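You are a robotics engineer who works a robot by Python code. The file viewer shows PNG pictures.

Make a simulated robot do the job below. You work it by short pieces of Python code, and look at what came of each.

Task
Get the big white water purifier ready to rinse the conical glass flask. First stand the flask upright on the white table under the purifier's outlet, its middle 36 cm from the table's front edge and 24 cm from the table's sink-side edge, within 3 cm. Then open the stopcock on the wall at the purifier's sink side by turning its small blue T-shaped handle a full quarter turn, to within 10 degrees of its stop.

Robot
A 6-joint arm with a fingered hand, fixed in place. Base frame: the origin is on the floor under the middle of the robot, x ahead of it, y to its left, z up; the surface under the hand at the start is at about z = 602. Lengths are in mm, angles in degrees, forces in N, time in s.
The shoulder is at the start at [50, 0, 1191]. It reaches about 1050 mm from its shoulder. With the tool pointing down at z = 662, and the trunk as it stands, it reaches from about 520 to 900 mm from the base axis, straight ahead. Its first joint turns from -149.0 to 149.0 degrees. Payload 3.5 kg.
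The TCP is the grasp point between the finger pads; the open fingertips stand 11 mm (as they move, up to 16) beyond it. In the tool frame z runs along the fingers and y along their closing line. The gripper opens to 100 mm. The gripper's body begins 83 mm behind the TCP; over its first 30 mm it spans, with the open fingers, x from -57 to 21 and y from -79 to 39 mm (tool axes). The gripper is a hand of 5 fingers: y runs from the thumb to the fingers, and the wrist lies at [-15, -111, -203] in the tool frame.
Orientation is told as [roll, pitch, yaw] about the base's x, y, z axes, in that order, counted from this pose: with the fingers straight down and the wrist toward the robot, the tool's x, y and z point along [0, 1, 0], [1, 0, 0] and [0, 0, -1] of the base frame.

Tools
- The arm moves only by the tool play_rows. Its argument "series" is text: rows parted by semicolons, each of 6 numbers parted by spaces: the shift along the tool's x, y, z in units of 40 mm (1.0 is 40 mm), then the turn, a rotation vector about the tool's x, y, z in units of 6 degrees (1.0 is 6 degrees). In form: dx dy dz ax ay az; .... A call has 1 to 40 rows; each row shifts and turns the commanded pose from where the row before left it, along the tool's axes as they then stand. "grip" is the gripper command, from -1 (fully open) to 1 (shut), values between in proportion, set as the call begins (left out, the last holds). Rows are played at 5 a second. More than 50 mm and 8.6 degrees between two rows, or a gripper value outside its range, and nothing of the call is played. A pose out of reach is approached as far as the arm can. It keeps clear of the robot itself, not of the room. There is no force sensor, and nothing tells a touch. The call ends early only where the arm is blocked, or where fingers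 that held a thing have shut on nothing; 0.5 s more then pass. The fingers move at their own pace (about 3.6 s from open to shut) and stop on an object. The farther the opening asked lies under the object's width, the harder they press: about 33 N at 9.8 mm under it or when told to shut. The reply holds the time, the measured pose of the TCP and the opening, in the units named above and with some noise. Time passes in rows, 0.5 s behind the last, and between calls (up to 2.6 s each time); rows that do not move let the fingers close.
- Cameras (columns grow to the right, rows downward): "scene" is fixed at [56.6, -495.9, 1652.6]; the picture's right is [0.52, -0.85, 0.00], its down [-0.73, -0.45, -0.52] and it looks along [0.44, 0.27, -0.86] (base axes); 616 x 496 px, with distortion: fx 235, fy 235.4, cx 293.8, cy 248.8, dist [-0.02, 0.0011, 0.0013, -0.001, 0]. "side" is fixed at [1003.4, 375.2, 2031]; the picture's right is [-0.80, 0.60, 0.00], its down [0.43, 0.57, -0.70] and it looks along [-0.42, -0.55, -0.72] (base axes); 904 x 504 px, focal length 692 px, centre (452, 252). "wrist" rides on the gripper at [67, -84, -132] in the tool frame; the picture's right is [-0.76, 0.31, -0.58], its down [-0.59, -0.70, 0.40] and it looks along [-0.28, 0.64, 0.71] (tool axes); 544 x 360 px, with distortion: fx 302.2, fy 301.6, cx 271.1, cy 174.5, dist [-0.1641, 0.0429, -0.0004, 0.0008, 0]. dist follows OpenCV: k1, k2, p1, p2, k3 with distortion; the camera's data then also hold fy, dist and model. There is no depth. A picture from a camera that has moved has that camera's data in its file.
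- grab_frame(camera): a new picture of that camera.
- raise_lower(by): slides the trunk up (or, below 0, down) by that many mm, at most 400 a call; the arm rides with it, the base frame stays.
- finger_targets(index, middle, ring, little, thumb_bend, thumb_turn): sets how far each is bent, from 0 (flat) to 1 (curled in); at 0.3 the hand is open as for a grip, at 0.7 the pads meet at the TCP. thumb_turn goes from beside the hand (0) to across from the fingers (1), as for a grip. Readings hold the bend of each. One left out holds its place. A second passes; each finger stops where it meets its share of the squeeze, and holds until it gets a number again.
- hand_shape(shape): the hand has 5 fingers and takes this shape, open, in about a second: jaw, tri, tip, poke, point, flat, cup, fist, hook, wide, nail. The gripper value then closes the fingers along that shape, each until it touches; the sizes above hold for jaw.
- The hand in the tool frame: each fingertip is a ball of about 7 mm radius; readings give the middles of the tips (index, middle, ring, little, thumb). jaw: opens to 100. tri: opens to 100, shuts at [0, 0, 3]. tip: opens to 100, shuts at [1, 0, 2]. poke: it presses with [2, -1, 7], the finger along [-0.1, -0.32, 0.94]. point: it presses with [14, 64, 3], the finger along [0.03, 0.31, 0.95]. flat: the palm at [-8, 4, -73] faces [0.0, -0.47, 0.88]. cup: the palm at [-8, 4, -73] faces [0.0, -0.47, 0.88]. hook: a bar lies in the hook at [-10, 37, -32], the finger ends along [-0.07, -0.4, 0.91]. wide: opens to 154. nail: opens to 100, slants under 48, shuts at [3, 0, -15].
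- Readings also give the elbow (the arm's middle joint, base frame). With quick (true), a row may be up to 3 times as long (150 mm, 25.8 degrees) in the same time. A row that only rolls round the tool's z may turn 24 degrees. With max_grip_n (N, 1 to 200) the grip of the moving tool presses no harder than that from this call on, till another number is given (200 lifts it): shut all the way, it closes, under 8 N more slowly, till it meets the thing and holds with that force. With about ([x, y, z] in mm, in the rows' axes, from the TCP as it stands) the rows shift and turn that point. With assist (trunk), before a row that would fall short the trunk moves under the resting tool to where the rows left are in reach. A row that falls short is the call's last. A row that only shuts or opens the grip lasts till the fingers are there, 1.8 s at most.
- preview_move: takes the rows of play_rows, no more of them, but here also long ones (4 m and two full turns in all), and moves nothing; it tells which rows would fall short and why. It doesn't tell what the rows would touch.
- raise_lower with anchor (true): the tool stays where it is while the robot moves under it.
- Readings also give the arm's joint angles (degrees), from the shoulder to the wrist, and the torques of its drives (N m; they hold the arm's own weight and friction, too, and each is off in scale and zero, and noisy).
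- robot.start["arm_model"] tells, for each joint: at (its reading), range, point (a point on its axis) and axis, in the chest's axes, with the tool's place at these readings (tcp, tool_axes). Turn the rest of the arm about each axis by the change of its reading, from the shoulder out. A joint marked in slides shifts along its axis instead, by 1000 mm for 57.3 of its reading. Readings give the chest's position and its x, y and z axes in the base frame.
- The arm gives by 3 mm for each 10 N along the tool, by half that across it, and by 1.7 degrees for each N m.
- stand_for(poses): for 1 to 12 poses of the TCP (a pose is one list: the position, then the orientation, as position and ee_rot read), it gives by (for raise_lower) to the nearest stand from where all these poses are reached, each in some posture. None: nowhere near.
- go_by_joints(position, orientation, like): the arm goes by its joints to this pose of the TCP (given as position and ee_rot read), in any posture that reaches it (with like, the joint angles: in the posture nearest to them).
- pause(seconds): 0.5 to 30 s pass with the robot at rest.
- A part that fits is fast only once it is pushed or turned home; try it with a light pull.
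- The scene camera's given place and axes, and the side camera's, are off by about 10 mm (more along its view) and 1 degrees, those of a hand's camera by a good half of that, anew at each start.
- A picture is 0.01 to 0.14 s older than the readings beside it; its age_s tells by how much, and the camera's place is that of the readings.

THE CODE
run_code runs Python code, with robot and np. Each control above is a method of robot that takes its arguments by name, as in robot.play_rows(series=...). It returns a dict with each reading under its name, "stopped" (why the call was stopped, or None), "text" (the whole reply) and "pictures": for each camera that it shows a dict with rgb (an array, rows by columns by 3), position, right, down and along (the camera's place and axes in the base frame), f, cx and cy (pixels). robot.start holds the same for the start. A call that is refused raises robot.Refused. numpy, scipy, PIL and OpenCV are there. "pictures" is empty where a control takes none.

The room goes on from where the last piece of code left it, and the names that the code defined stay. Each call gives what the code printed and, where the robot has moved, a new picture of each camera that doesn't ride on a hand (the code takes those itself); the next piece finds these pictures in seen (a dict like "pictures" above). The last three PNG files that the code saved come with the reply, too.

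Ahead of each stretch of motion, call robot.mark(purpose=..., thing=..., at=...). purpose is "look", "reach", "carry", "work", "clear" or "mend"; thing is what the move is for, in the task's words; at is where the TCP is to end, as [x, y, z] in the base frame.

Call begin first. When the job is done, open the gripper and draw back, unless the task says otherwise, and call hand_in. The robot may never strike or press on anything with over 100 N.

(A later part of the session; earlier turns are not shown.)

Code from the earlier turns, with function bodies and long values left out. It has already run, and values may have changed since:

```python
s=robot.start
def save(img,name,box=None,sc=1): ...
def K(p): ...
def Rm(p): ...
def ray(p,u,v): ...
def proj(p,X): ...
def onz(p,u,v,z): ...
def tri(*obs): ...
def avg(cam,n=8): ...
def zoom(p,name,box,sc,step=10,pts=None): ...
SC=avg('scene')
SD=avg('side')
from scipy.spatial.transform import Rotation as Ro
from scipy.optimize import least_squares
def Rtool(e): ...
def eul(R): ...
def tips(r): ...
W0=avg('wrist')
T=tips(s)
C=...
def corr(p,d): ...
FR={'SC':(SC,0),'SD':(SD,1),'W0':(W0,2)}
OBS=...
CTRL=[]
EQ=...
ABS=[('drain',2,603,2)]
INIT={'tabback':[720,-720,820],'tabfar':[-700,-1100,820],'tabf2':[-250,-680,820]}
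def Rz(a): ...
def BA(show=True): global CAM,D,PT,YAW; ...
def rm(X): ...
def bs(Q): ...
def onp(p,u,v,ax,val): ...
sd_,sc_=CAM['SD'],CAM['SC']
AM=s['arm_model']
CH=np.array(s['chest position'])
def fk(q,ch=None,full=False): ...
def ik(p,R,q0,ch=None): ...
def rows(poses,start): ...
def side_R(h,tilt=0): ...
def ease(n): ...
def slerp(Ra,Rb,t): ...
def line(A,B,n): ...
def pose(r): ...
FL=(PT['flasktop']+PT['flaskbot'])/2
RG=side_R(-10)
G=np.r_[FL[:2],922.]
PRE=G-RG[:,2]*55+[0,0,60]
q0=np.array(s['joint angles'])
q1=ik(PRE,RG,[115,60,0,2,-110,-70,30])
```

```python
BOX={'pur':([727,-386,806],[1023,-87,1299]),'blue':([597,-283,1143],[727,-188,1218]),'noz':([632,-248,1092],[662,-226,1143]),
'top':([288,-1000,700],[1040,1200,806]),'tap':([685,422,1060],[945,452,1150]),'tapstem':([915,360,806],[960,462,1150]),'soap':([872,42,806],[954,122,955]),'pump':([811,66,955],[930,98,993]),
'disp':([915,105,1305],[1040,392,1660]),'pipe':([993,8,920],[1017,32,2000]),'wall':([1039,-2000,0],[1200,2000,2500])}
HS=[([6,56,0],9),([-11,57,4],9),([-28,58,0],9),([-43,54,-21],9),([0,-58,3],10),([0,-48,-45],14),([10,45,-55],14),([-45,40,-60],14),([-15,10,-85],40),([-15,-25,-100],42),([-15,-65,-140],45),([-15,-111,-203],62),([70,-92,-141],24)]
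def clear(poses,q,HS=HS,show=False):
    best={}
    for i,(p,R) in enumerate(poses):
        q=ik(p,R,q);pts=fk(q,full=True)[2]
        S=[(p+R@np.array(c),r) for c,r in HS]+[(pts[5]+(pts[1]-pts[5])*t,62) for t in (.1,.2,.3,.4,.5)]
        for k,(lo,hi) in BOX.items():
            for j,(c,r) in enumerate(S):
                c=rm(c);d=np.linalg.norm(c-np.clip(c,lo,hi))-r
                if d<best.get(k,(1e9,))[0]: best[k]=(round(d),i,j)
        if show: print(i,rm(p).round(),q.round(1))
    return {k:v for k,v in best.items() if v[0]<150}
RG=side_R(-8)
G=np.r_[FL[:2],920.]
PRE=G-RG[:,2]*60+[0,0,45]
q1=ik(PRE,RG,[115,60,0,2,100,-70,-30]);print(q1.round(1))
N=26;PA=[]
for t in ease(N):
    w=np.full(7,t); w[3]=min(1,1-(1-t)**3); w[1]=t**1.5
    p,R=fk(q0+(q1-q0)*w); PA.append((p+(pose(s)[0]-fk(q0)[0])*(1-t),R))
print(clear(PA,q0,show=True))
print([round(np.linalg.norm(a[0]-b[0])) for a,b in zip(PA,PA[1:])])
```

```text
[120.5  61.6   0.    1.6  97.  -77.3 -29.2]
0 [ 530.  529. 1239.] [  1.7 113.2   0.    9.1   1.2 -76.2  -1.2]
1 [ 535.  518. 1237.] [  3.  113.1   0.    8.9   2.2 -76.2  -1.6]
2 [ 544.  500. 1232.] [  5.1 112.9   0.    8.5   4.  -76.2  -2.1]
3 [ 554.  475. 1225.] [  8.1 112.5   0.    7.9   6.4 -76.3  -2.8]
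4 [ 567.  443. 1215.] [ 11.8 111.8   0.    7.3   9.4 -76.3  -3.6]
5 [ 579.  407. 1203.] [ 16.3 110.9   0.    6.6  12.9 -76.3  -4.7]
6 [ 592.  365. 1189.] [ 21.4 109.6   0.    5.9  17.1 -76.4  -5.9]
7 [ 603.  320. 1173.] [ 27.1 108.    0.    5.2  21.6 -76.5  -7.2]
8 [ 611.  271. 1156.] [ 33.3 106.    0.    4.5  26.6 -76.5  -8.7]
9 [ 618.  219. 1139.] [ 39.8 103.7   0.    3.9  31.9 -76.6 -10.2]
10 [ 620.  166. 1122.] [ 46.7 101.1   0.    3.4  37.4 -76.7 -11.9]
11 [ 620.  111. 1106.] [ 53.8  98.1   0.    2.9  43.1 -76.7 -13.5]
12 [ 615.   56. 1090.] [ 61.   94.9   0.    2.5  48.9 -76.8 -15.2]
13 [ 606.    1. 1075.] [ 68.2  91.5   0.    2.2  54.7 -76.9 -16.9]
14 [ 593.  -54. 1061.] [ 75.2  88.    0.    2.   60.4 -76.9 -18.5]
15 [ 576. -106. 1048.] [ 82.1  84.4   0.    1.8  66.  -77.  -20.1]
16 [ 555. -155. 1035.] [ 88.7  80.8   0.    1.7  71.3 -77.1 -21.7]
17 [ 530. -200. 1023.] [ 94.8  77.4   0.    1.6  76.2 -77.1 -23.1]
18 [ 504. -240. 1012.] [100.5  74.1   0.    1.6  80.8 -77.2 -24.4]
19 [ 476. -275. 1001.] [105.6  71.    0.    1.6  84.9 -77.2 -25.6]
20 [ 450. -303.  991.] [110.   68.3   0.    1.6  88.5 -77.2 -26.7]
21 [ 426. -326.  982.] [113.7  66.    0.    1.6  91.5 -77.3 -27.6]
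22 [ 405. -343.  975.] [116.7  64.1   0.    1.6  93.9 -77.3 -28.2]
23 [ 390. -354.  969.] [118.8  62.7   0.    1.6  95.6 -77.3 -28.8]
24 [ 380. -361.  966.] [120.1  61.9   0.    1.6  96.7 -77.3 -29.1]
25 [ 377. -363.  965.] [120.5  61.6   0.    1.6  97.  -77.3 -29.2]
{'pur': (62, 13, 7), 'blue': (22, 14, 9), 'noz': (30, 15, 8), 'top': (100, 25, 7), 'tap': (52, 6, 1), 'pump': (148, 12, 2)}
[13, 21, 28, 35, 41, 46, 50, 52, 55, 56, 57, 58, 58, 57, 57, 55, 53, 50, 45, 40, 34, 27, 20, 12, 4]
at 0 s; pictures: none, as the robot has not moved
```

```python
def trap(n,a=.25):
    t=(np.arange(n)+.5)/n; v=np.minimum(1,np.minimum(t,1-t)/a); return np.cumsum(v)/v.sum()
def resample(dense,n,a=.25):
    L=[0]
    for A,B in zip(dense,dense[1:]):
        L.append(L[-1]+np.hypot(np.linalg.norm(B[0]-A[0]),4*np.degrees(Ro.from_matrix(A[1].T@B[1]).magnitude())))
    out=[]
    for x in np.interp(trap(n,a)*L[-1],L,np.arange(len(L))):
        i=min(int(x),len(L)-2);t=x-i;out.append((dense[i][0]*(1-t)+dense[i+1][0]*t,slerp(dense[i][1],dense[i+1][1],t)))
    return out
def orth(R): return Ro.from_matrix(R).as_matrix()
dense=[]
for t in np.linspace(0,1,101):
    w=np.full(7,t); w[3]=1-(1-t)**5; w[1]=t; w[4]=t**1.5
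    p,R=fk(q0+(q1-q0)*w); dense.append((p+(pose(s)[0]-fk(q0)[0])*(1-t),orth(R)))
PA=resample(dense,30,.2)
print(clear(PA,q0,show=True))
print([round(np.linalg.norm(a[0]-b[0])) for a,b in zip(PA,PA[1:])])
ser=rows(PA,pose(s))
print(robot.preview_move(series=ser)['text'])
```

```text
0 [ 530.  530. 1238.] [  1.5 113.1   0.    9.1   0.9 -76.2  -1.2]
1 [ 534.  520. 1232.] [  2.3 112.7   0.    8.8   0.9 -76.2  -1.4]
2 [ 540.  503. 1222.] [  3.8 112.1   0.    8.4   1.1 -76.2  -1.7]
3 [ 548.  480. 1207.] [  5.8 111.2   0.    7.8   1.6 -76.2  -2.2]
4 [ 558.  450. 1189.] [  8.6 110.    0.    7.1   2.3 -76.3  -2.9]
5 [ 568.  413. 1167.] [ 12.1 108.5   0.    6.3   3.5 -76.3  -3.7]
6 [ 577.  372. 1143.] [ 16.2 106.7   0.    5.4   5.1 -76.3  -4.7]
7 [ 584.  330. 1120.] [ 20.5 104.9   0.    4.7   7.1 -76.4  -5.7]
8 [ 589.  288. 1098.] [ 25.1 102.9   0.    4.    9.4 -76.4  -6.8]
9 [ 592.  247. 1076.] [ 30.  100.8   0.    3.5  12.2 -76.5  -7.9]
10 [ 592.  205. 1055.] [ 35.1  98.6   0.    3.   15.3 -76.5  -9.1]
11 [ 591.  164. 1035.] [ 40.4  96.3   0.    2.6  18.9 -76.6 -10.4]
12 [ 588.  123. 1017.] [ 46.1  93.8   0.    2.3  22.9 -76.6 -11.7]
13 [ 583.   84. 1001.] [ 51.9  91.3   0.    2.   27.4 -76.7 -13.1]
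14 [576.  44. 987.] [ 57.9  88.7   0.    1.8  32.2 -76.8 -14.5]
15 [568.   6. 975.] [ 64.   86.1   0.    1.7  37.4 -76.8 -15.9]
16 [560. -31. 965.] [ 70.   83.5   0.    1.7  42.9 -76.9 -17.3]
17 [550. -68. 959.] [ 76.   80.9   0.    1.6  48.5 -76.9 -18.7]
18 [ 538. -104.  955.] [ 81.9  78.4   0.    1.6  54.2 -77.  -20.1]
19 [ 525. -139.  952.] [ 87.5  75.9   0.    1.6  59.9 -77.1 -21.4]
20 [ 511. -174.  952.] [ 92.9  73.6   0.    1.6  65.5 -77.1 -22.7]
21 [ 495. -209.  953.] [ 98.   71.4   0.    1.6  71.  -77.1 -23.9]
22 [ 476. -242.  955.] [102.9  69.2   0.    1.6  76.5 -77.2 -25. ]
23 [ 455. -274.  957.] [107.6  67.2   0.    1.6  81.8 -77.2 -26.1]
24 [ 433. -303.  959.] [111.7  65.4   0.    1.6  86.6 -77.3 -27.1]
25 [ 414. -325.  961.] [115.   64.    0.    1.6  90.4 -77.3 -27.9]
26 [ 398. -342.  963.] [117.5  63.    0.    1.6  93.3 -77.3 -28.4]
27 [ 387. -354.  964.] [119.2  62.2   0.    1.6  95.4 -77.3 -28.8]
28 [ 379. -361.  965.] [120.2  61.8   0.    1.6  96.6 -77.3 -29.1]
29 [ 377. -363.  965.] [120.5  61.6   0.    1.6  97.  -77.3 -29.2]
{'pur': (91, 15, 8), 'blue': (37, 15, 11), 'noz': (84, 16, 11), 'top': (100, 21, 3), 'tap': (46, 5, 2)}
[12, 20, 28, 37, 45, 48, 48, 48, 47, 46, 46, 45, 43, 42, 41, 40, 39, 38, 38, 38, 38, 38, 39, 36, 30, 23, 17, 10, 3]
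would fall short: row 25, 26, 27, 28, 29, 30 (row 25: the arm would meet the robot's body; short by 13.0 mm and 3.0 degrees; no clear posture reaches the last pose from here; with assist the robot looks for a place from which the rows are in reach)
fingertips at the last pose, as now bent (base frame): [[2.0, -577.0, 971.0], [6.0, -579.0, 954.0], [2.0, -579.0, 937.0], [-18.0, -572.0, 922.0], [21.0, -465.0, 965.0]]
at 0 s; pictures: scene, side
```

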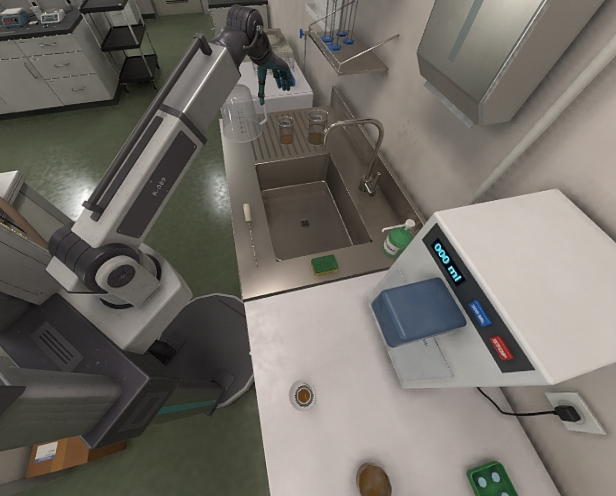

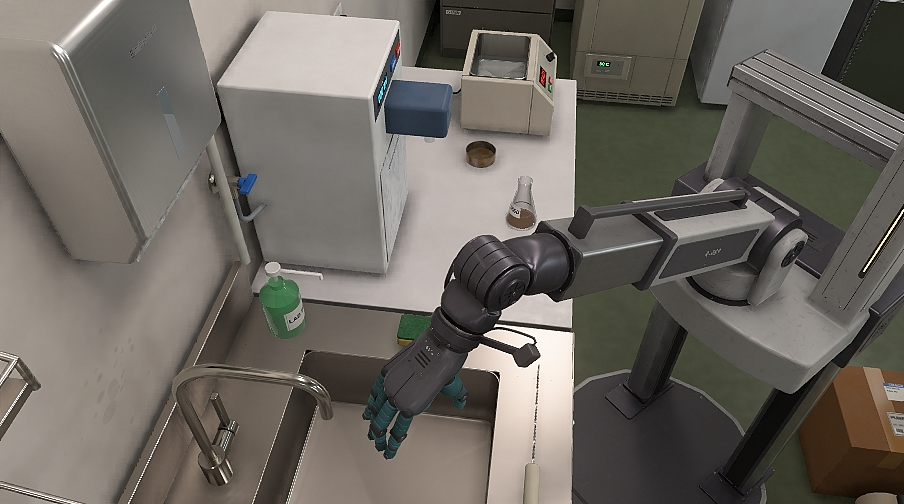

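```python
def longrows(poses,start):
    p,R=start;out=[]
    for p2,R2 in poses:
        d=R.T@(p2-p)/40;a=np.degrees(Ro.from_matrix(R.T@R2).as_rotvec())/6
        out.append(' '.join('%.4f'%v for v in np.r_[d,a]));p,R=p2,R2
    return '; '.join(out)
TG=bs([651,-236,920])
for h in (-110,-120,-130,-140):
    R=side_R(h);pre=G-R[:,2]*70+[0,0,30]
    print(h,ik(pre,R,[60,60,0,2,50,50,0]).round(),ik(G,R,[60,60,0,2,50,50,0]).round(),ik(G,R,[60,60,0,2,-100,-50,100]).round(),robot.stand_for(poses=[list(map(float,np.r_[p,eul(R)])) for p in (pre,G)])['text'])
for h in (-50,-60,-70,-80,-90):
    R=side_R(h)
    print(h,ik(TG,R,[60,60,0,2,50,50,0]).round(),robot.stand_for(poses=[list(map(float,np.r_[TG,eul(R)]))])['text'],clear([(TG,R)],[60,60,0,2,50,50,0]))
```

```text
-110 [55. 56.  0. -1. 91. 91. 34.] [63. 56.  0.  2. 87. 85. 34.] [ 63.  56.   0.   2. -93. -85. 214.] by: -600.0
-120 [ 54.  59.   0.   1.  97. 101.  31.] [62. 58.  0.  4. 92. 94. 32.] [ 62.  58.   0.   4. -88. -94. 212.] by: 0.0
-130 [ 55.  62.   0.   4. 101. 110.  30.] [ 62.  60.   0.   6.  97. 103.  30.] [  62.   60.    0.    6.  -83. -103.  210.] by: 0.0
-140 [ 56.  64.   0.   6. 105. 118.  29.] [ 63.  62.   0.   8. 102. 111.  30.] [  63.   62.    0.    8.  -78. -111.  210.] by: -600.0
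-50 [64. 57.  0.  3. 38. 39. 58.] by: 0.0 {'pur': (58, 0, 4), 'top': (37, 0, 11)}
-60 [59. 58.  0.  4. 56. 48. 45.] by: 0.0 {'pur': (48, 0, 4), 'top': (37, 0, 11)}
-70 [55. 60.  0.  5. 68. 58. 37.] by: 0.0 {'pur': (39, 0, 4), 'top': (37, 0, 11)}
-80 [52. 61.  0.  6. 77. 68. 31.] by: 0.0 {'pur': (30, 0, 4), 'top': (37, 0, 11)}
-90 [50. 63.  0.  8. 84. 78. 28.] by: 0.0 {'pur': (23, 0, 4), 'top': (37, 0, 11)}
at 0 s; pictures: scene, side
```

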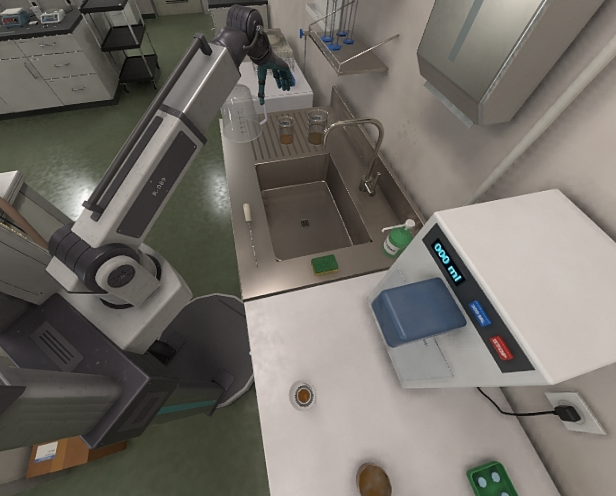

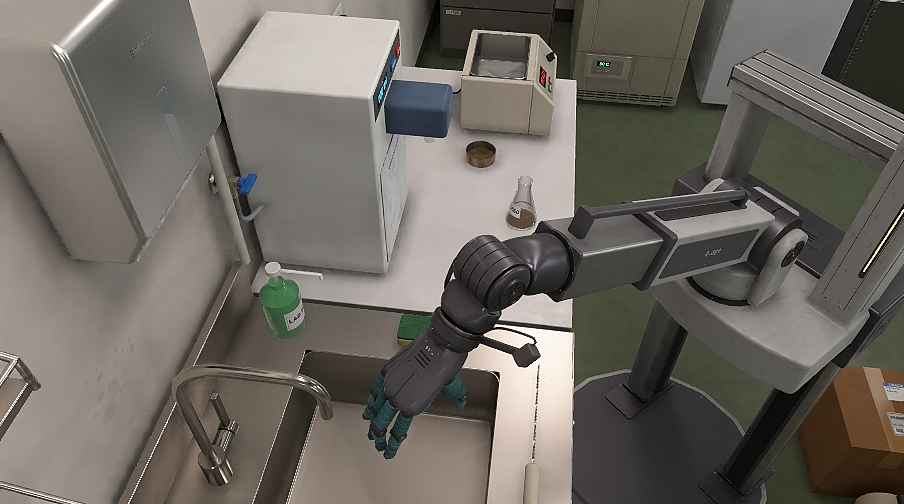

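```python
RG=side_R(-123)
PRE=G-RG[:,2]*75+[0,0,30]
q1=ik(PRE,RG,[60,60,0,2,90,90,30]);print(q1.round(1),PRE,eul(RG))
dense=[fk(q0+(q1-q0)*t) for t in np.linspace(0,1,41)]
def clearq(qs,HS=HS):
    best={}
    for i,q in enumerate(qs):
        p,R,pts=fk(q,full=True)
        S=[(p+R@np.array(c),r) for c,r in HS]+[(pts[5]+(pts[1]-pts[5])*t,62) for t in (.1,.2,.3,.4,.5)]
        for k,(lo,hi) in BOX.items():
            for j,(c,r) in enumerate(S):
                c=rm(c);d=np.linalg.norm(c-np.clip(c,lo,hi))-r
                if d<best.get(k,(1e9,))[0]: best[k]=(round(d),i,j)
    return {k:v for k,v in best.items() if v[0]<200}
print(clearq([q0+(q1-q0)*t for t in np.linspace(0,1,41)]))
u=(PRE-dense[0][0]);u/=np.linalg.norm(u)
for p,R in dense[::2]:
    d=p-dense[0][0];print(rm(p).round(),round(np.linalg.norm(d-u*(d@u))))
def cock_R(phi):
    # tool z to the wall; y at angle phi above 'right' as seen facing the wall
    f=np.radians(phi);z=np.array([1.,0,0]);y=np.array([0,-np.cos(f),np.sin(f)]);return Rz(YAW)@np.array([np.cross(y,z),y,z]).T
H=bs([968,-15,1121])
for phi in (-40,0,30,60,90): print(phi,ik(H,cock_R(phi),[45,90,0,10,90,40,0]).round(),clear([(H,cock_R(phi))],[45,90,0,10,90,40,0],HS[5:]))
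```

```text
[ 53.7  60.1   0.    1.9  98.3 104.   31. ] [ 109.27719748 -468.39901655  950.        ] [ 90.   0. 147.]
{'pur': (-9, 29, 0), 'blue': (77, 30, 0), 'noz': (51, 32, 0), 'top': (67, 40, 11), 'tap': (8, 16, 4), 'tapstem': (89, 17, 2), 'soap': (157, 25, 3), 'pump': (97, 28, 4), 'disp': (109, 18, 0), 'pipe': (158, 24, 1), 'wall': (181, 21, 1)}
[ 529.  535. 1240.] 0
[ 558.  544. 1226.] 32
[ 588.  547. 1216.] 63
[ 619.  543. 1210.] 94
[ 650.  532. 1206.] 126
[ 682.  512. 1204.] 158
[ 714.  482. 1203.] 192
[ 744.  443. 1201.] 227
[ 771.  395. 1196.] 260
[ 793.  338. 1189.] 290
[ 807.  274. 1178.] 314
[ 813.  204. 1163.] 331
[ 808.  131. 1144.] 338
[ 792.   57. 1121.] 334
[ 764.  -14. 1095.] 317
[ 725.  -80. 1068.] 288
[ 674. -138. 1039.] 247
[ 615. -186. 1012.] 195
[ 549. -222.  987.] 134
[ 479. -244.  966.] 68
[ 409. -253.  950.] 0
-40 [ 42.  89.   0.  14. 126.  39.   5.] {'pur': (17, 0, 1), 'soap': (107, 0, 2), 'pump': (93, 0, 2), 'disp': (123, 0, 7), 'pipe': (56, 0, 0), 'wall': (102, 0, 0)}
0 [40. 83.  0. 15. 83. 42. 10.] {'pur': (13, 0, 1), 'soap': (112, 0, 4), 'pump': (60, 0, 6), 'disp': (123, 0, 7), 'pipe': (56, 0, 0), 'wall': (102, 0, 0)}
30 [42. 79.  0. 15. 52. 46. 11.] {'pur': (1, 0, 2), 'soap': (83, 0, 6), 'pump': (13, 0, 6), 'pipe': (56, 0, 0), 'wall': (102, 0, 0)}
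60 [46. 77.  0. 15. 23. 49. 10.] {'pur': (-1, 0, 2), 'top': (149, 0, 6), 'soap': (63, 0, 6), 'pump': (3, 0, 6), 'pipe': (56, 0, 0), 'wall': (102, 0, 0)}
90 [50. 76.  0. 16. -5. 51.  6.] {'pur': (-5, 0, 6), 'blue': (135, 0, 9), 'top': (142, 0, 6), 'soap': (63, 0, 7), 'pump': (14, 0, 7), 'pipe': (60, 0, 0), 'wall': (102, 0, 0)}
at 0 s; pictures: none, as the robot has not moved
```

```python
qs=[]
for t in np.linspace(0,1,201):
    w=np.full(7,t); w[0]=t**1.5; w[3]=1-(1-t)**4; w[1]=t**1.3
    qs.append(q0+(q1-q0)*w)
print(clearq(qs[::4]))
dense=[(fk(q)[0]+(pose(s)[0]-fk(q0)[0])*(1-i/200),orth(fk(q)[1])) for i,q in enumerate(qs)]
PA=resample(dense,34,.12)
for p,R in PA[::3]: print(rm(p).round())
print([(round(np.linalg.norm(a[0]-b[0])),round(np.degrees(Ro.from_matrix(a[1].T@b[1]).magnitude()),1)) for a,b in zip(PA,PA[1:])])
ser=rows(PA,pose(s))
print(robot.preview_move(series=ser)['text'])
qt=q1.copy();qt[6]=0
print(robot.preview_move(series=longrows(PA+[(G,RG),(fk(qt)[0],orth(fk(qt)[1]))],pose(s)))['text'])
print(robot.preview_move(series=longrows(PA+[(G,RG),(G+[0,0,30],RG),(TG+[0,0,30],side_R(-65)),(TG,side_R(-65))],pose(s)))['text'])
```

```text
{'pur': (19, 37, 2), 'blue': (68, 40, 0), 'noz': (58, 41, 0), 'top': (67, 50, 11), 'tap': (69, 24, 4), 'tapstem': (179, 25, 2), 'pump': (145, 37, 4), 'disp': (146, 27, 1)}
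[ 527.  535. 1240.]
[ 534.  560. 1241.]
[ 596.  531. 1258.]
[ 667.  447. 1261.]
[ 719.  337. 1244.]
[ 745.  216. 1211.]
[ 741.   94. 1166.]
[ 707.  -22. 1114.]
[ 643. -122. 1059.]
[ 554. -199. 1007.]
[ 451. -244.  964.]
[ 409. -253.  950.]
[(7, np.float64(4.3)), (10, np.float64(7.4)), (11, np.float64(10.6)), (17, np.float64(12.0)), (25, np.float64(11.2)), (30, np.float64(10.2)), (34, np.float64(9.4)), (37, np.float64(8.8)), (39, np.float64(8.3)), (40, np.float64(7.9)), (41, np.float64(7.6)), (42, np.float64(7.3)), (42, np.float64(7.1)), (43, np.float64(7.0)), (43, np.float64(6.8)), (43, np.float64(6.7)), (44, np.float64(6.7)), (44, np.float64(6.6)), (44, np.float64(6.6)), (44, np.float64(6.6)), (44, np.float64(6.6)), (44, np.float64(6.6)), (44, np.float64(6.7)), (44, np.float64(6.7)), (43, np.float64(6.8)), (43, np.float64(6.9)), (43, np.float64(7.0)), (43, np.float64(7.1)), (42, np.float64(7.2)), (36, np.float64(6.3)), (25, np.float64(4.6)), (15, np.float64(2.8)), (5, np.float64(0.9))]
Traceback (most recent call last):
  File "code13", line 11, in <module>
    ser=rows(PA,pose(s))
  File "code8", line 26, in rows
    assert np.linalg.norm(d)*40<50 and np.linalg.norm(a)*6<8.6,(d,a)
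           ^^^^^^^^^^^^^^^^^^^^^^^^^^^^^^^^^^^^^^^^^^^^^^^^^^^
AssertionError: (array([0.01230872, 0.27265165, 0.01114816]), array([-1.36227146,  1.05410682,  0.38150067]))
at 0 s; pictures: none, as the robot has not moved
```

```python
def resample(dense,n=None,a=.15,vmax=44,wmax=8.):
    L=[0]
    for A,B in zip(dense,dense[1:]):
        L.append(L[-1]+((np.linalg.norm(B[0]-A[0])/vmax)**6+(np.degrees(Ro.from_matrix(A[1].T@B[1]).magnitude())/wmax)**6)**(1/6))
    n=n or int(np.ceil(L[-1]/(1-a)))
    out=[]
    for x in np.interp(trap(n,a)*L[-1],L,np.arange(len(L))):
        i=min(int(x),len(L)-2);t=x-i;out.append((dense[i][0]*(1-t)+dense[i+1][0]*t,slerp(dense[i][1],dense[i+1][1],t)))
    return out
qs=[]
for t in np.linspace(0,1,201):
    w=np.full(7,t); w[0]=.25*t+.75*t**2.8; w[3]=1-(1-t)**4; w[1]=t**1.5
    qs.append(q0+(q1-q0)*w)
print(clearq(qs[::4]))
dense=[(fk(q)[0]+(pose(s)[0]-fk(q0)[0])*(1-i/200),orth(fk(q)[1])) for i,q in enumerate(qs)]
PA=resample(dense,a=.1,vmax=47,wmax=8.4);print(len(PA))
for p,R in PA[::3]: print(rm(p).round())
ser=rows(PA,pose(s))
print(robot.preview_move(series=ser)['text'])
qt=q1.copy();qt[6]=0
print(robot.preview_move(series=longrows(PA[:-4]+PA[-1:]+[(G,RG),(fk(qt)[0],orth(fk(qt)[1]))],pose(s)))['text'])
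print(robot.preview_move(series=longrows(PA[:-5]+PA[-1:]+[(G,RG),(G+[0,0,30],RG),(TG+[0,0,30],side_R(-65)),(TG,side_R(-65))],pose(s)))['text'])
```

```text
{'pur': (45, 39, 1), 'blue': (86, 42, 0), 'noz': (81, 43, 0), 'top': (67, 50, 11), 'tap': (88, 28, 4), 'tapstem': (197, 28, 2), 'pump': (148, 40, 4), 'disp': (162, 30, 1)}
37
[ 528.  534. 1241.]
[ 527.  557. 1251.]
[ 542.  571. 1274.]
[ 585.  543. 1294.]
[ 644.  470. 1293.]
[ 696.  366. 1268.]
[ 725.  249. 1224.]
[ 725.  128. 1171.]
[ 696.   13. 1115.]
[ 639.  -91. 1059.]
[ 555. -177. 1007.]
[ 454. -237.  965.]
[ 409. -253.  950.]
every row is in reach
fingertips at the last pose, as now bent (base frame): [[64.0, -437.0, 956.0], [60.0, -440.0, 939.0], [62.0, -436.0, 922.0], [77.0, -421.0, 907.0], [157.0, -502.0, 950.0]]
every row is in reach
fingertips at the last pose, as now bent (base frame): [[68.0, -449.0, 958.0], [61.0, -443.0, 943.0], [60.0, -432.0, 930.0], [73.0, -410.0, 922.0], [156.0, -498.0, 906.0]]
every row is in reach
fingertips at the last pose, as now bent (base frame): [[243.0, -650.0, 926.0], [243.0, -654.0, 909.0], [241.0, -651.0, 892.0], [236.0, -630.0, 877.0], [347.0, -605.0, 920.0]]
at 0 s; pictures: scene, side
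```

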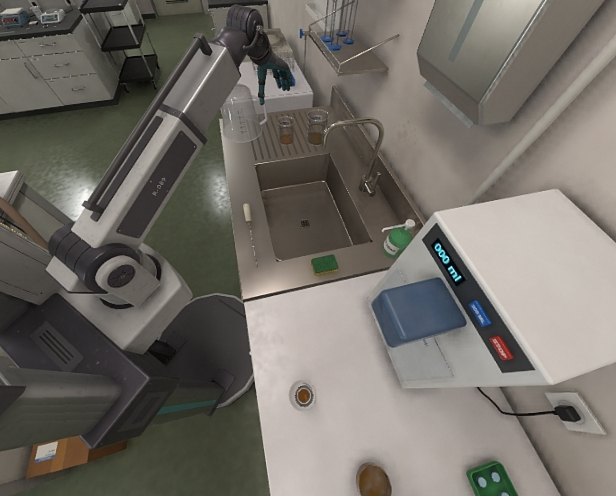

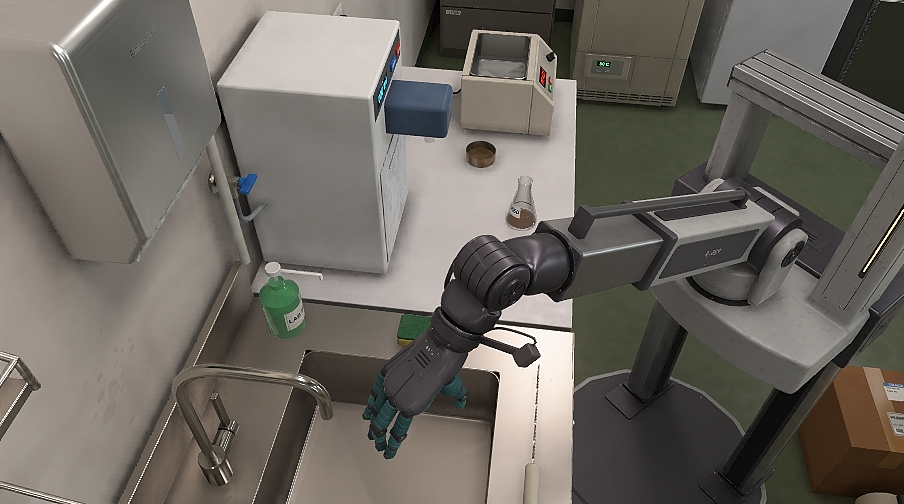

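```python
robot.mark(purpose='reach',thing='conical glass flask',at=[float(v) for v in G.round()])
r=robot.hand_shape(shape='tri');print(r['bend'],r['fingertips'])
r=robot.play_rows(series=ser,grip=-1);print(r['text'])
CMD=PA[-1]
W1=avg('wrist');SC1=avg('scene');SD1=avg('side');r1=r
zoom(W1,'a.png',(0,0,544,360),3,step=20,pts=proj(corr(W1,D[2]),np.r_[tips(r),[PT['flasktop'],PT['flaskbot']]]))
zoom(SC1,'b.png',(260,310,370,425),10,pts=proj(sc_,tips(r)))
zoom(SD1,'c.png',(470,160,580,260),10,pts=proj(sd_,tips(r)))
```

```text
[0.31, 0.3, 0.91, 0.92, 0.29, 0.98] [[9.9, 55.2, -0.1], [-9.0, 57.1, 4.0], [-23.7, -16.1, -34.7], [-35.0, -13.8, -42.7], [-1.1, -58.0, 3.4]]
time_s: 9.4
position: [109.4, -467.7, 950.5]
ee_rot: [89.8, 0.2, 147.1]
gripper_width: 99.9
shape: tri
bend: [0.31, 0.3, 0.93, 0.96, 0.29, 0.98]
fingertips: [[9.9, 55.2, -0.1], [-9.0, 57.1, 4.0], [-23.6, -17.2, -39.0], [-33.6, -14.9, -49.0], [-1.1, -58.0, 3.4]]
joint angles: [53.4, 60.1, 0.0, 1.9, 98.6, 104.1, 31.1]
joint torques: [0.91, 11.93, -0.67, -14.5, -0.97, 0.63, -0.06]
elbow: [261.0, -287.9, 986.6]
joints allow a turn about the tool's z of: [20.0, -30.0]
trunk travel left (down, up): [-686.0, 24.0]
chest position: [-2.6, -0.6, 1191.2]
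chest axes: [[1.0, 0.0, 0.0014], [0.0, 1.0, 0.0002], [-0.0014, -0.0002, 1.0]]
at 9 s; pictures: scene, side, a.png, b.png, c.png
```

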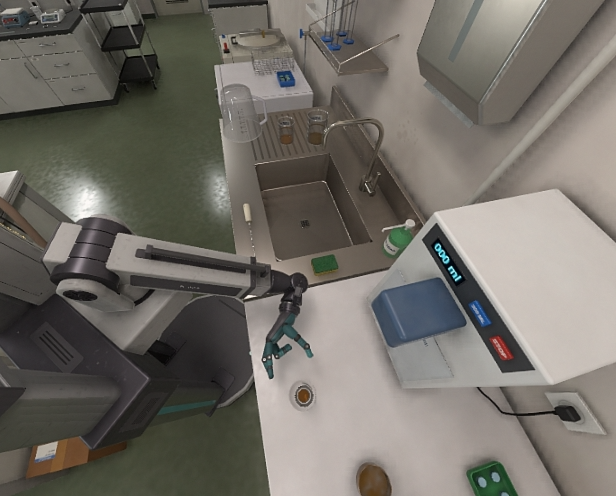

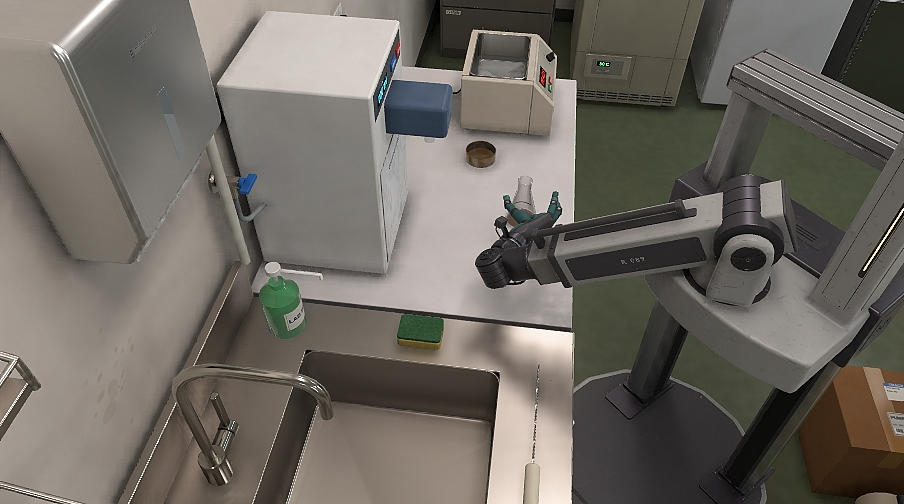

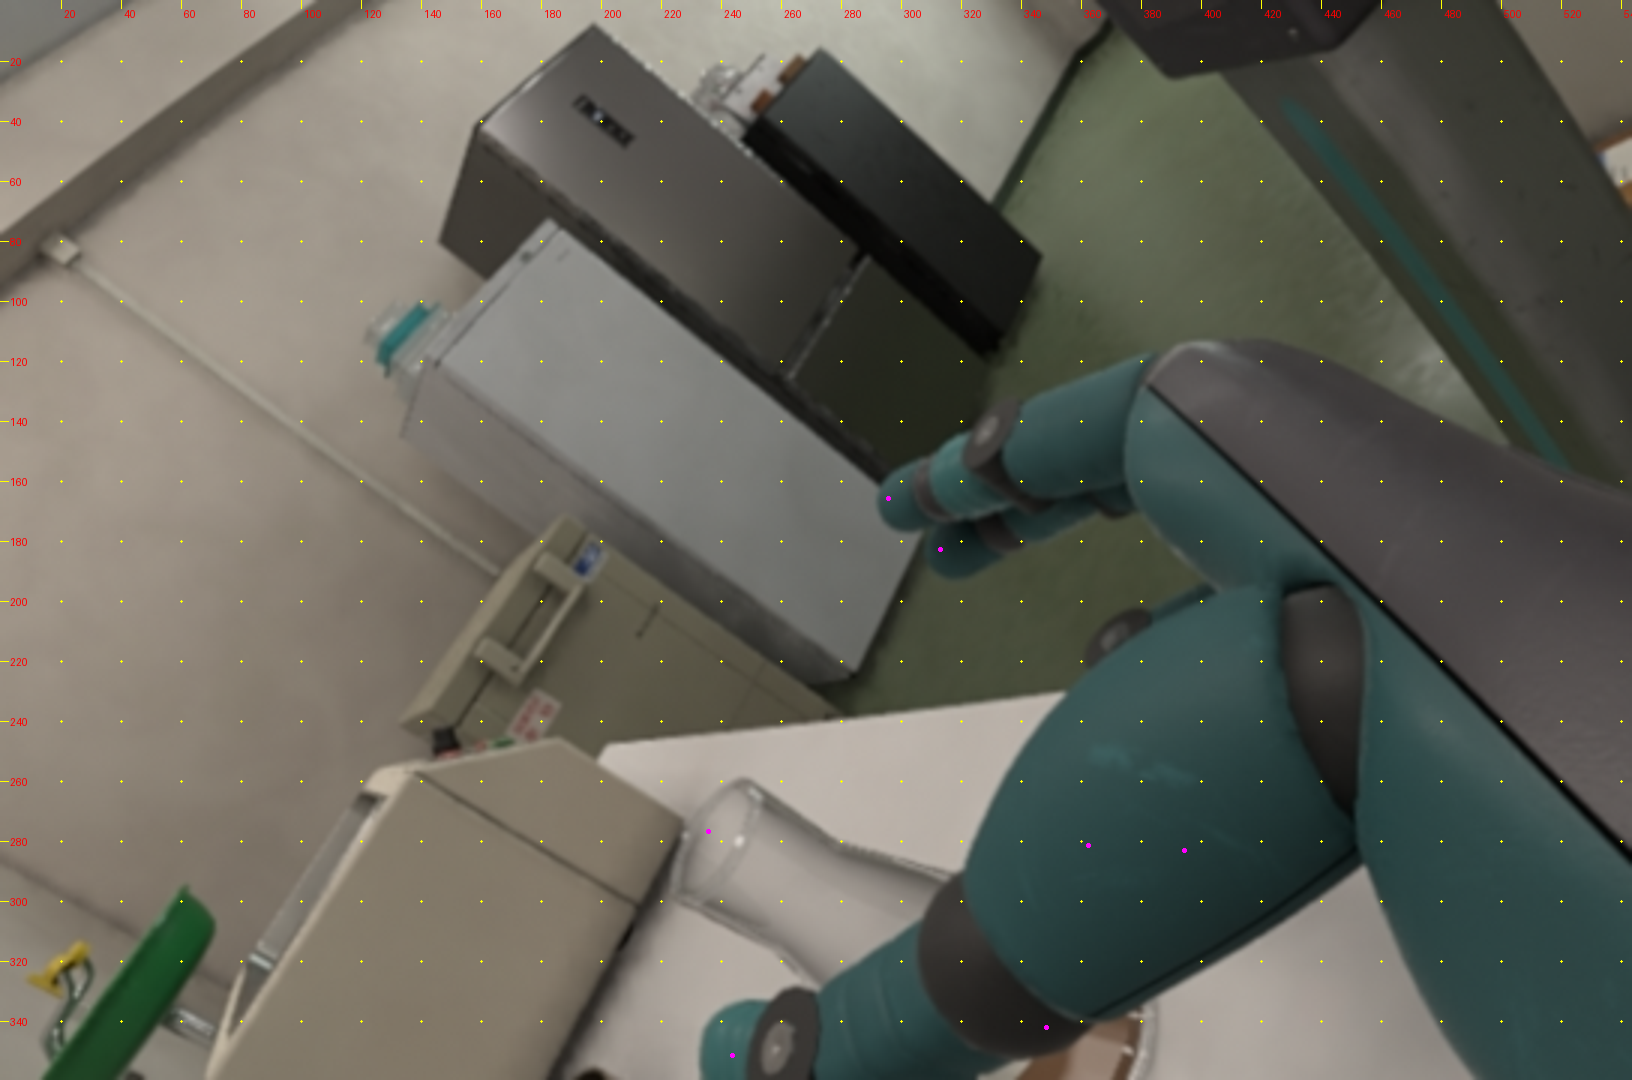

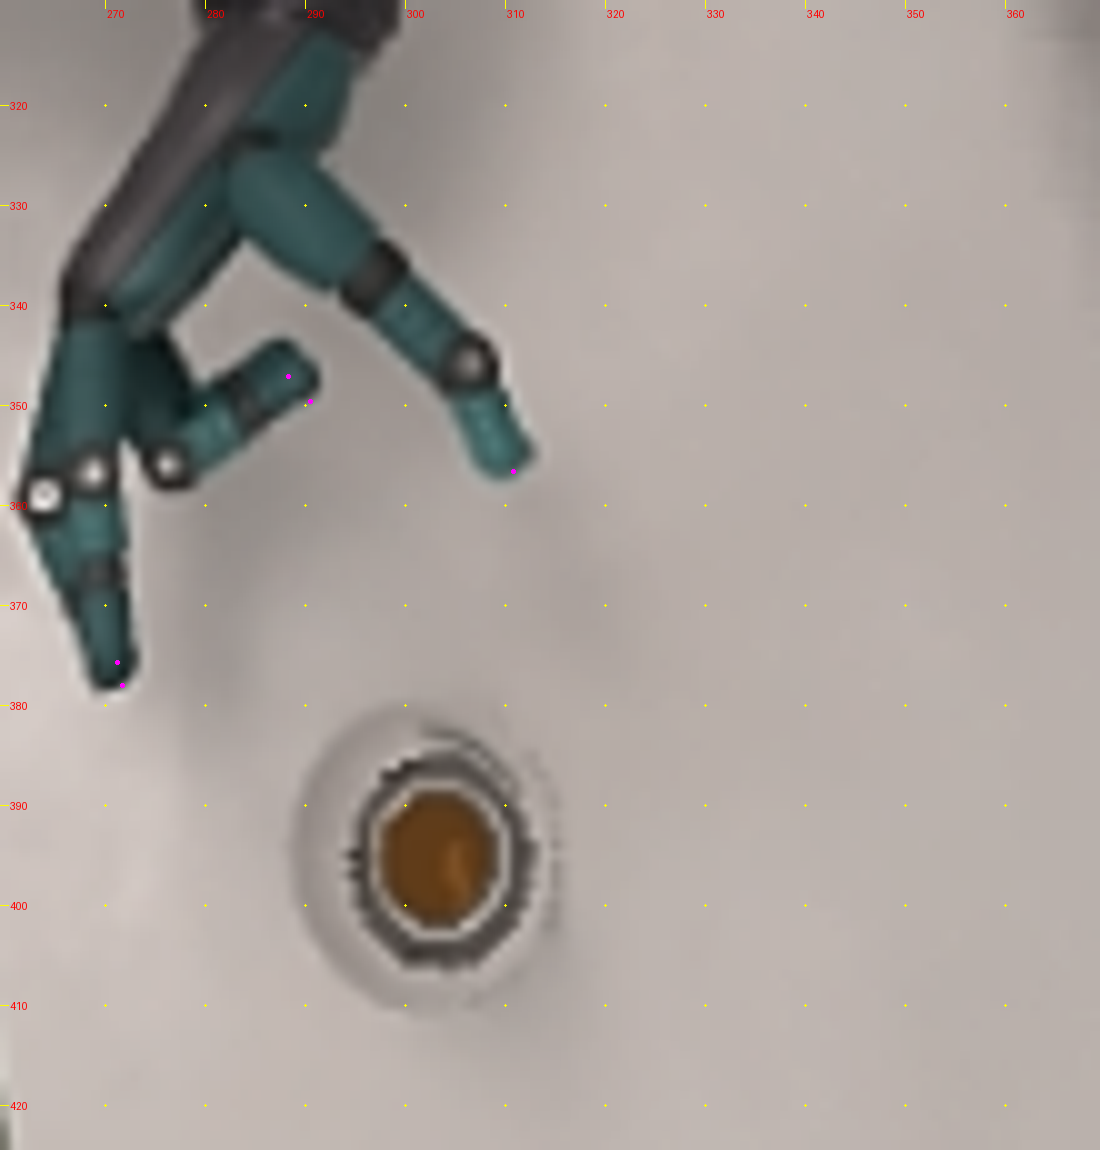

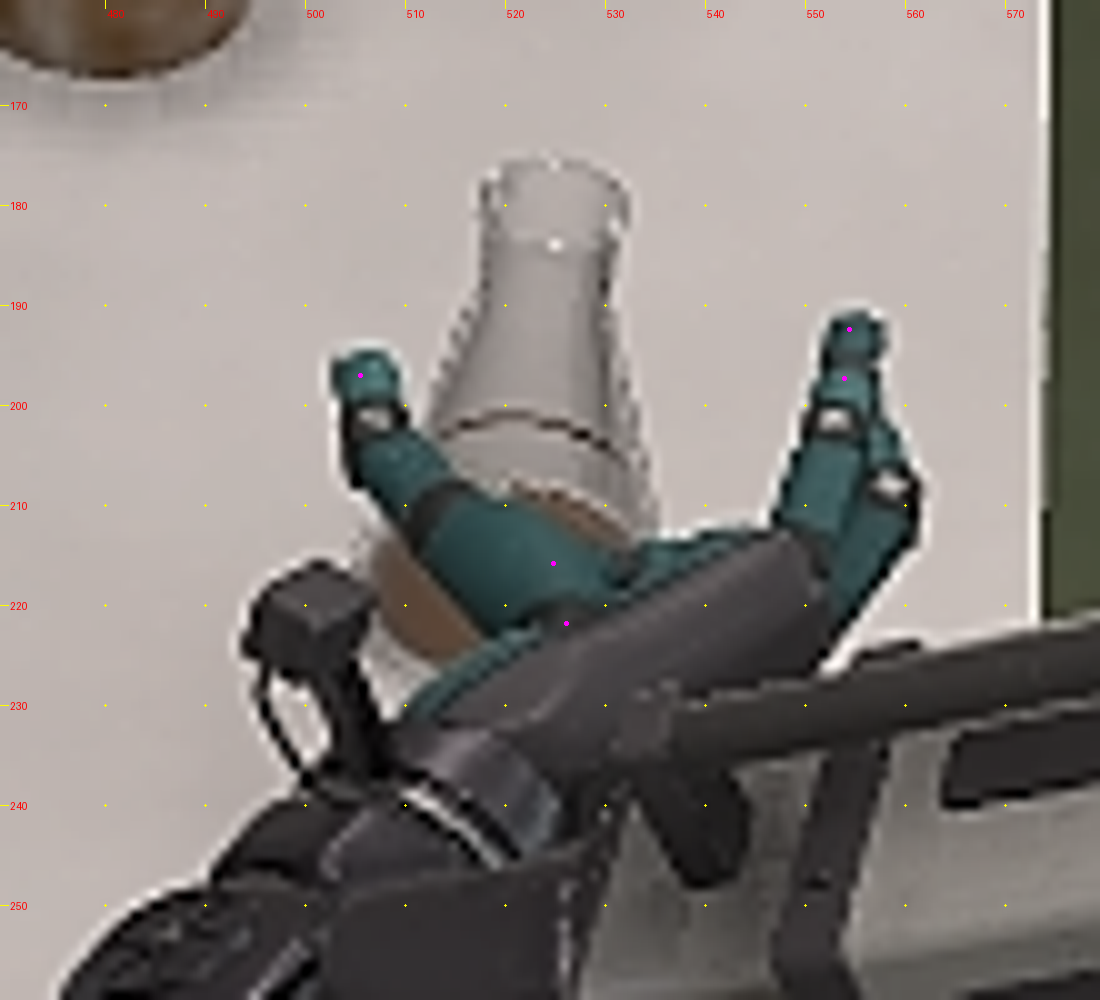

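```python
T1=tips(r1)
FR['W1']=(W1,2)
CTRL+=[('SC',T1[4],310,354.8,.7),('SC',T1[1],270.8,376.2,.7),('SD',T1[4],505.8,197,.7),('SD',T1[0],554.8,193,.7)]
OBS+=[('W1','flasktop',237.5,279.3,1),('W1','tabfar',202,247.5,1)]
BA(['flasktop','flaskbot','tabcorner','panBL','purFL','purFR','tabback','soaptip'])
p,R=pose(r1);print(R.T@(PT['flasktop']-p))
c=CAM['W1']
# neck silhouette
ax=PT['flasktop']
for uv in [(247,259),(224,298),(262,269.5),(279,281),(300,286),(319,291),(245,310),(262,319),(272,328)]:
    o,d=ray(c,*uv);t=((ax-o)[:2]@d[:2])/(d[:2]@d[:2]);X=o+d*t;print(uv,X[2].round(1),np.linalg.norm((X-ax)[:2]).round(1))
```

```text
SC []
SD []
W0 []
W1 []
cost 10.947127535761219 105 [[ 8.86  6.57 11.01  0.04  0.34 -0.06]
 [ 6.13  0.62  6.19 -0.31  0.52 -0.21]
 [-6.71 -3.79  1.63  0.51 -0.32 -0.08]] -45.02546263765544
flaskbot [  65.7 -535.2  805. ] [ 425.  -331.8  805. ] [1.5 1.5 3. ]
flasktop [  65.8 -534.7  933.1] [ 424.8 -331.3  933.1] [1.3 1.2 1.2]
panBL [ 436.4 -593.3 1228.4] [ 728.1 -110.6 1228.4] [1.6 1.5 2.1]
purFL [ 450.2 -583.7 1295.8] [ 731.1  -94.  1295.8] [2.2 2.2 2.6]
purFR [ 241.8 -792.  1295.6] [ 731.2 -388.7 1295.6] [2.1 2.2 2.6]
soaptip [ 634.3 -523.1  968.7] [818.4  79.  968.7] [1.6 1.9 2.4]
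tabback [ 725.6 -725.1  802.8] [1025.8    0.7  802.8] [2.6 3.3 2.5]
tabcorner [ 205.9 -204.8  802.5] [290.4   0.9 802.5] [1.7 1.5 2.3]
[-17.07034814   0.25850777  79.95562582]
(247, 259) 935.4 17.2
(224, 298) 935.1 17.0
(262, 269.5) 919.7 16.6
(279, 281) 901.3 16.0
(300, 286) 882.0 21.7
(319, 291) 863.2 26.6
(245, 310) 914.9 17.0
(262, 319) 898.0 16.8
(272, 328) 886.1 19.2
at 9 s; pictures: none, as the robot has not moved
```

```python
def play(poses,**kw):
    global CMD,r
    r=robot.play_rows(series=rows(poses,CMD),**kw);CMD=poses[-1]
    p,R=pose(r)
    print('stopped',r['stopped'],'pos',r['position'],'room',rm(p).round(1),'err',(p-CMD[0]).round(1),np.degrees(Ro.from_matrix(CMD[1].T@R).as_rotvec()).round(1),'w',r['gripper_width'],'\n q',r['joint angles'],'tq',r['joint torques'],'\n',r['bend'],r['fingertips'])
    return r
G=np.r_[PT['flasktop'][:2],917.]
play(line(CMD,(G,RG),7),grip=-0.15,max_grip_n=12)
play([CMD]*2,grip=1,max_grip_n=12)
W2=avg('wrist');SC2=avg('scene');SD2=avg('side');r2=r
zoom(W2,'a.png',(0,0,544,360),2,step=20)
zoom(SC2,'b.png',(260,330,350,425),8)
zoom(SD2,'c.png',(470,160,580,260),8)
```

```text
stopped None pos [67.8, -533.9, 917.1] room [ 425.6 -329.4  917.1] err [2.  0.8 0.1] [ 0.1 -0.2  0.2] w 56.9 
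 q [62.2, 58.9, 0.0, 4.5, 94.1, 96.4, 31.4] tq [1.04, 11.91, -0.58, -14.55, -0.98, 0.53, -0.02] 
 [0.47, 0.47, 0.94, 0.96, 0.47, 1.0] [[9.2, 35.3, 4.4], [-8.7, 34.8, 3.5], [-23.9, -16.6, -40.6], [-32.4, -15.6, -48.6], [0.0, -36.5, 2.5]]
stopped None pos [67.7, -533.8, 916.6] room [ 425.5 -329.4  916.6] err [ 1.9  0.9 -0.4] [ 0.1 -0.2  0.2] w 24.9 
 q [62.2, 58.9, 0.0, 4.5, 94.1, 96.4, 31.4] tq [0.78, 12.68, -0.85, -14.71, -1.08, 0.59, -0.07] 
 [0.61, 0.62, 0.99, 1.0, 0.57, 1.0] [[9.7, 19.3, 4.2], [-8.9, 16.3, 3.7], [-22.9, -19.1, -49.2], [-31.4, -18.3, -58.7], [-0.3, -24.3, 2.4]]
at 14 s; pictures: scene, side, a.png, b.png, c.png
```

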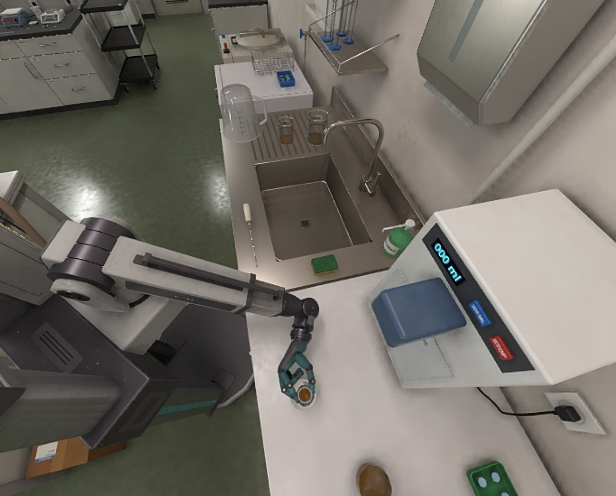

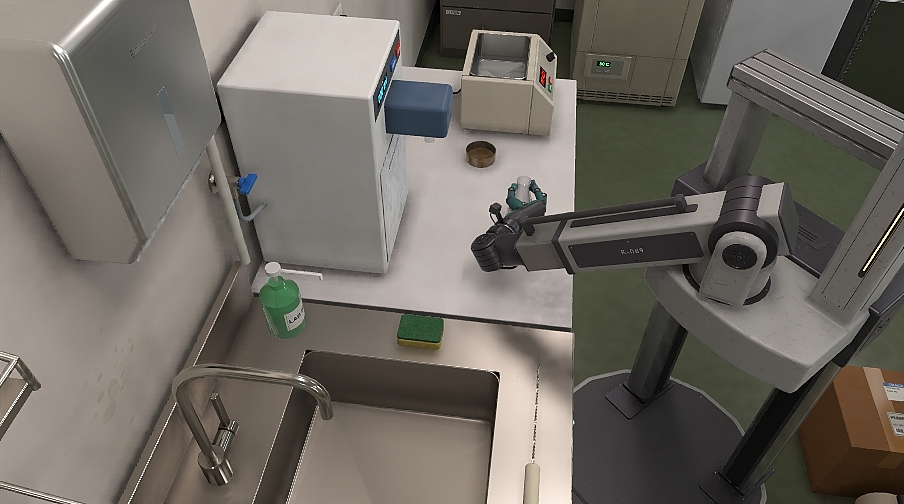

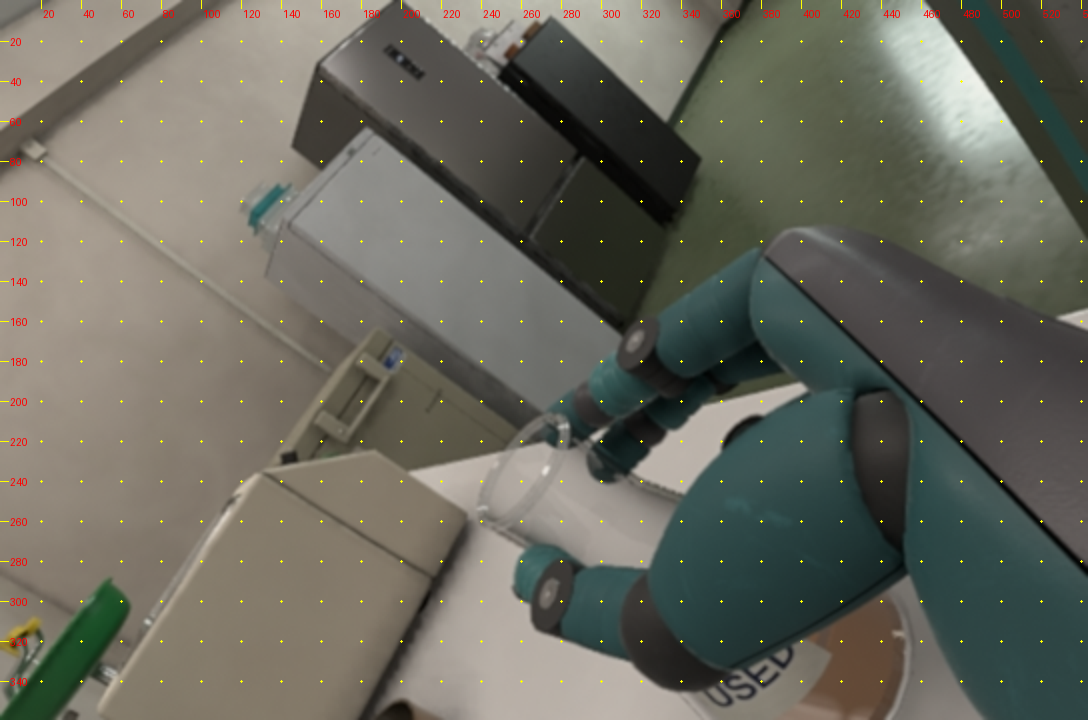

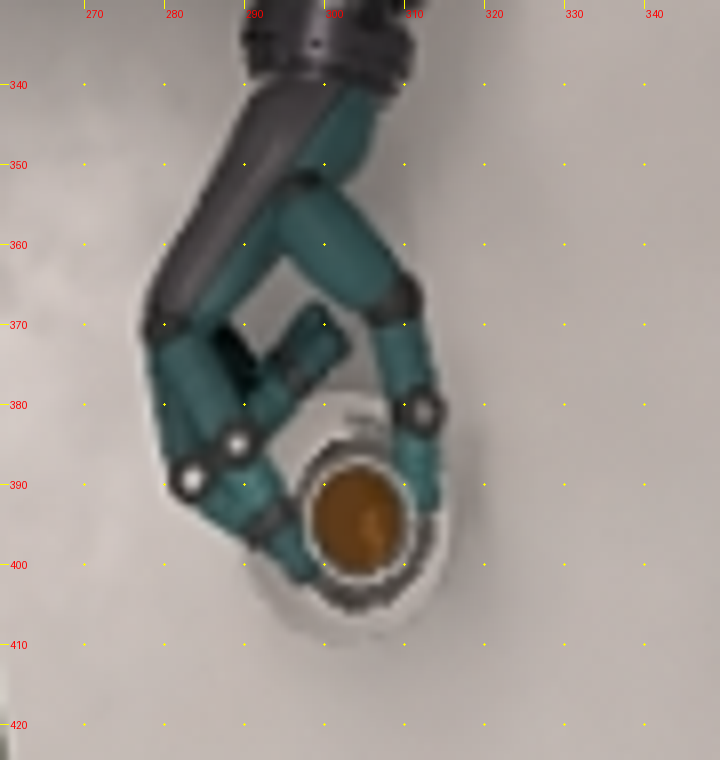

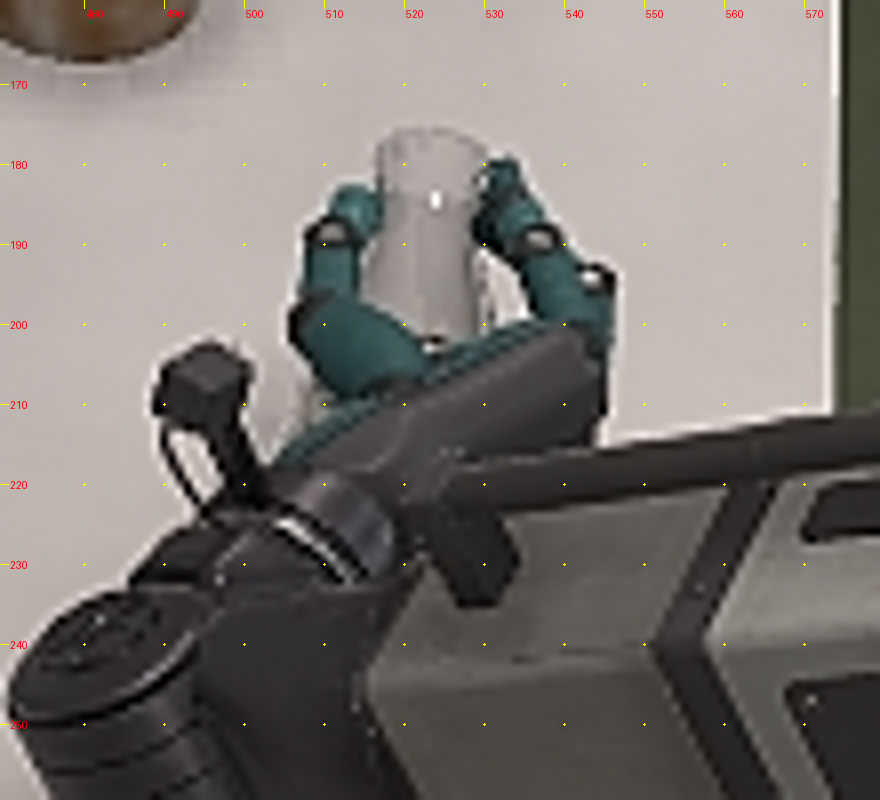

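```python
RP=side_R(-75)
TG=bs([648,-240,917])-RP@np.array([0,-3,0])
robot.mark(purpose='carry',thing='conical glass flask',at=[float(v) for v in TG.round()])
def sm(t,a=0,b=1):
    t=np.clip((t-a)/(b-a),0,1);return t*t*(3-2*t)
dense=[(G+(TG-G)*sm(t,.1,.95)+[0,0,35*sm(t,0,.3)-23*sm(t,.7,1)],slerp(RG,RP,sm(t,.1,.95))) for t in np.linspace(0,1,101)]
PC=resample(dense,17,.35)
print(clear(PC,r['joint angles']),robot.preview_move(series=rows(PC,CMD))['text'])
play(PC)
W3=avg('wrist');SC3=avg('scene');SD3=avg('side');r3=r
zoom(W3,'a.png',(0,0,544,360),2,step=20)
zoom(SC3,'b.png',(300,290,410,390),8)
zoom(SD3,'c.png',(380,160,490,270),8)
```

```text
{'pur': (39, 16, 4), 'blue': (132, 8, 12), 'noz': (130, 10, 4), 'top': (36, 0, 11)} every row is in reach
fingertips at the last pose, as now bent (base frame): [[269.0, -636.0, 938.0], [270.0, -636.0, 920.0], [292.0, -576.0, 906.0], [288.0, -566.0, 898.0], [311.0, -624.0, 929.0]]
stopped None pos [286.5, -627.8, 928.4] room [ 646.6 -241.   928.4] err [ 1.2  1.  -0.6] [0.1 0.2 0.2] w 24.3 
 q [54.1, 60.8, 0.0, 5.1, 72.8, 62.3, 33.7] tq [0.61, 14.46, -0.7, -14.72, -1.01, 0.73, -0.04] 
 [0.61, 0.62, 1.0, 1.0, 0.57, 1.0] [[9.0, 17.2, 4.1], [-8.9, 16.3, 3.7], [-22.6, -19.9, -55.3], [-32.0, -17.0, -62.5], [-0.3, -24.3, 2.4]]
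at 17 s; pictures: scene, side, a.png, b.png, c.png
```

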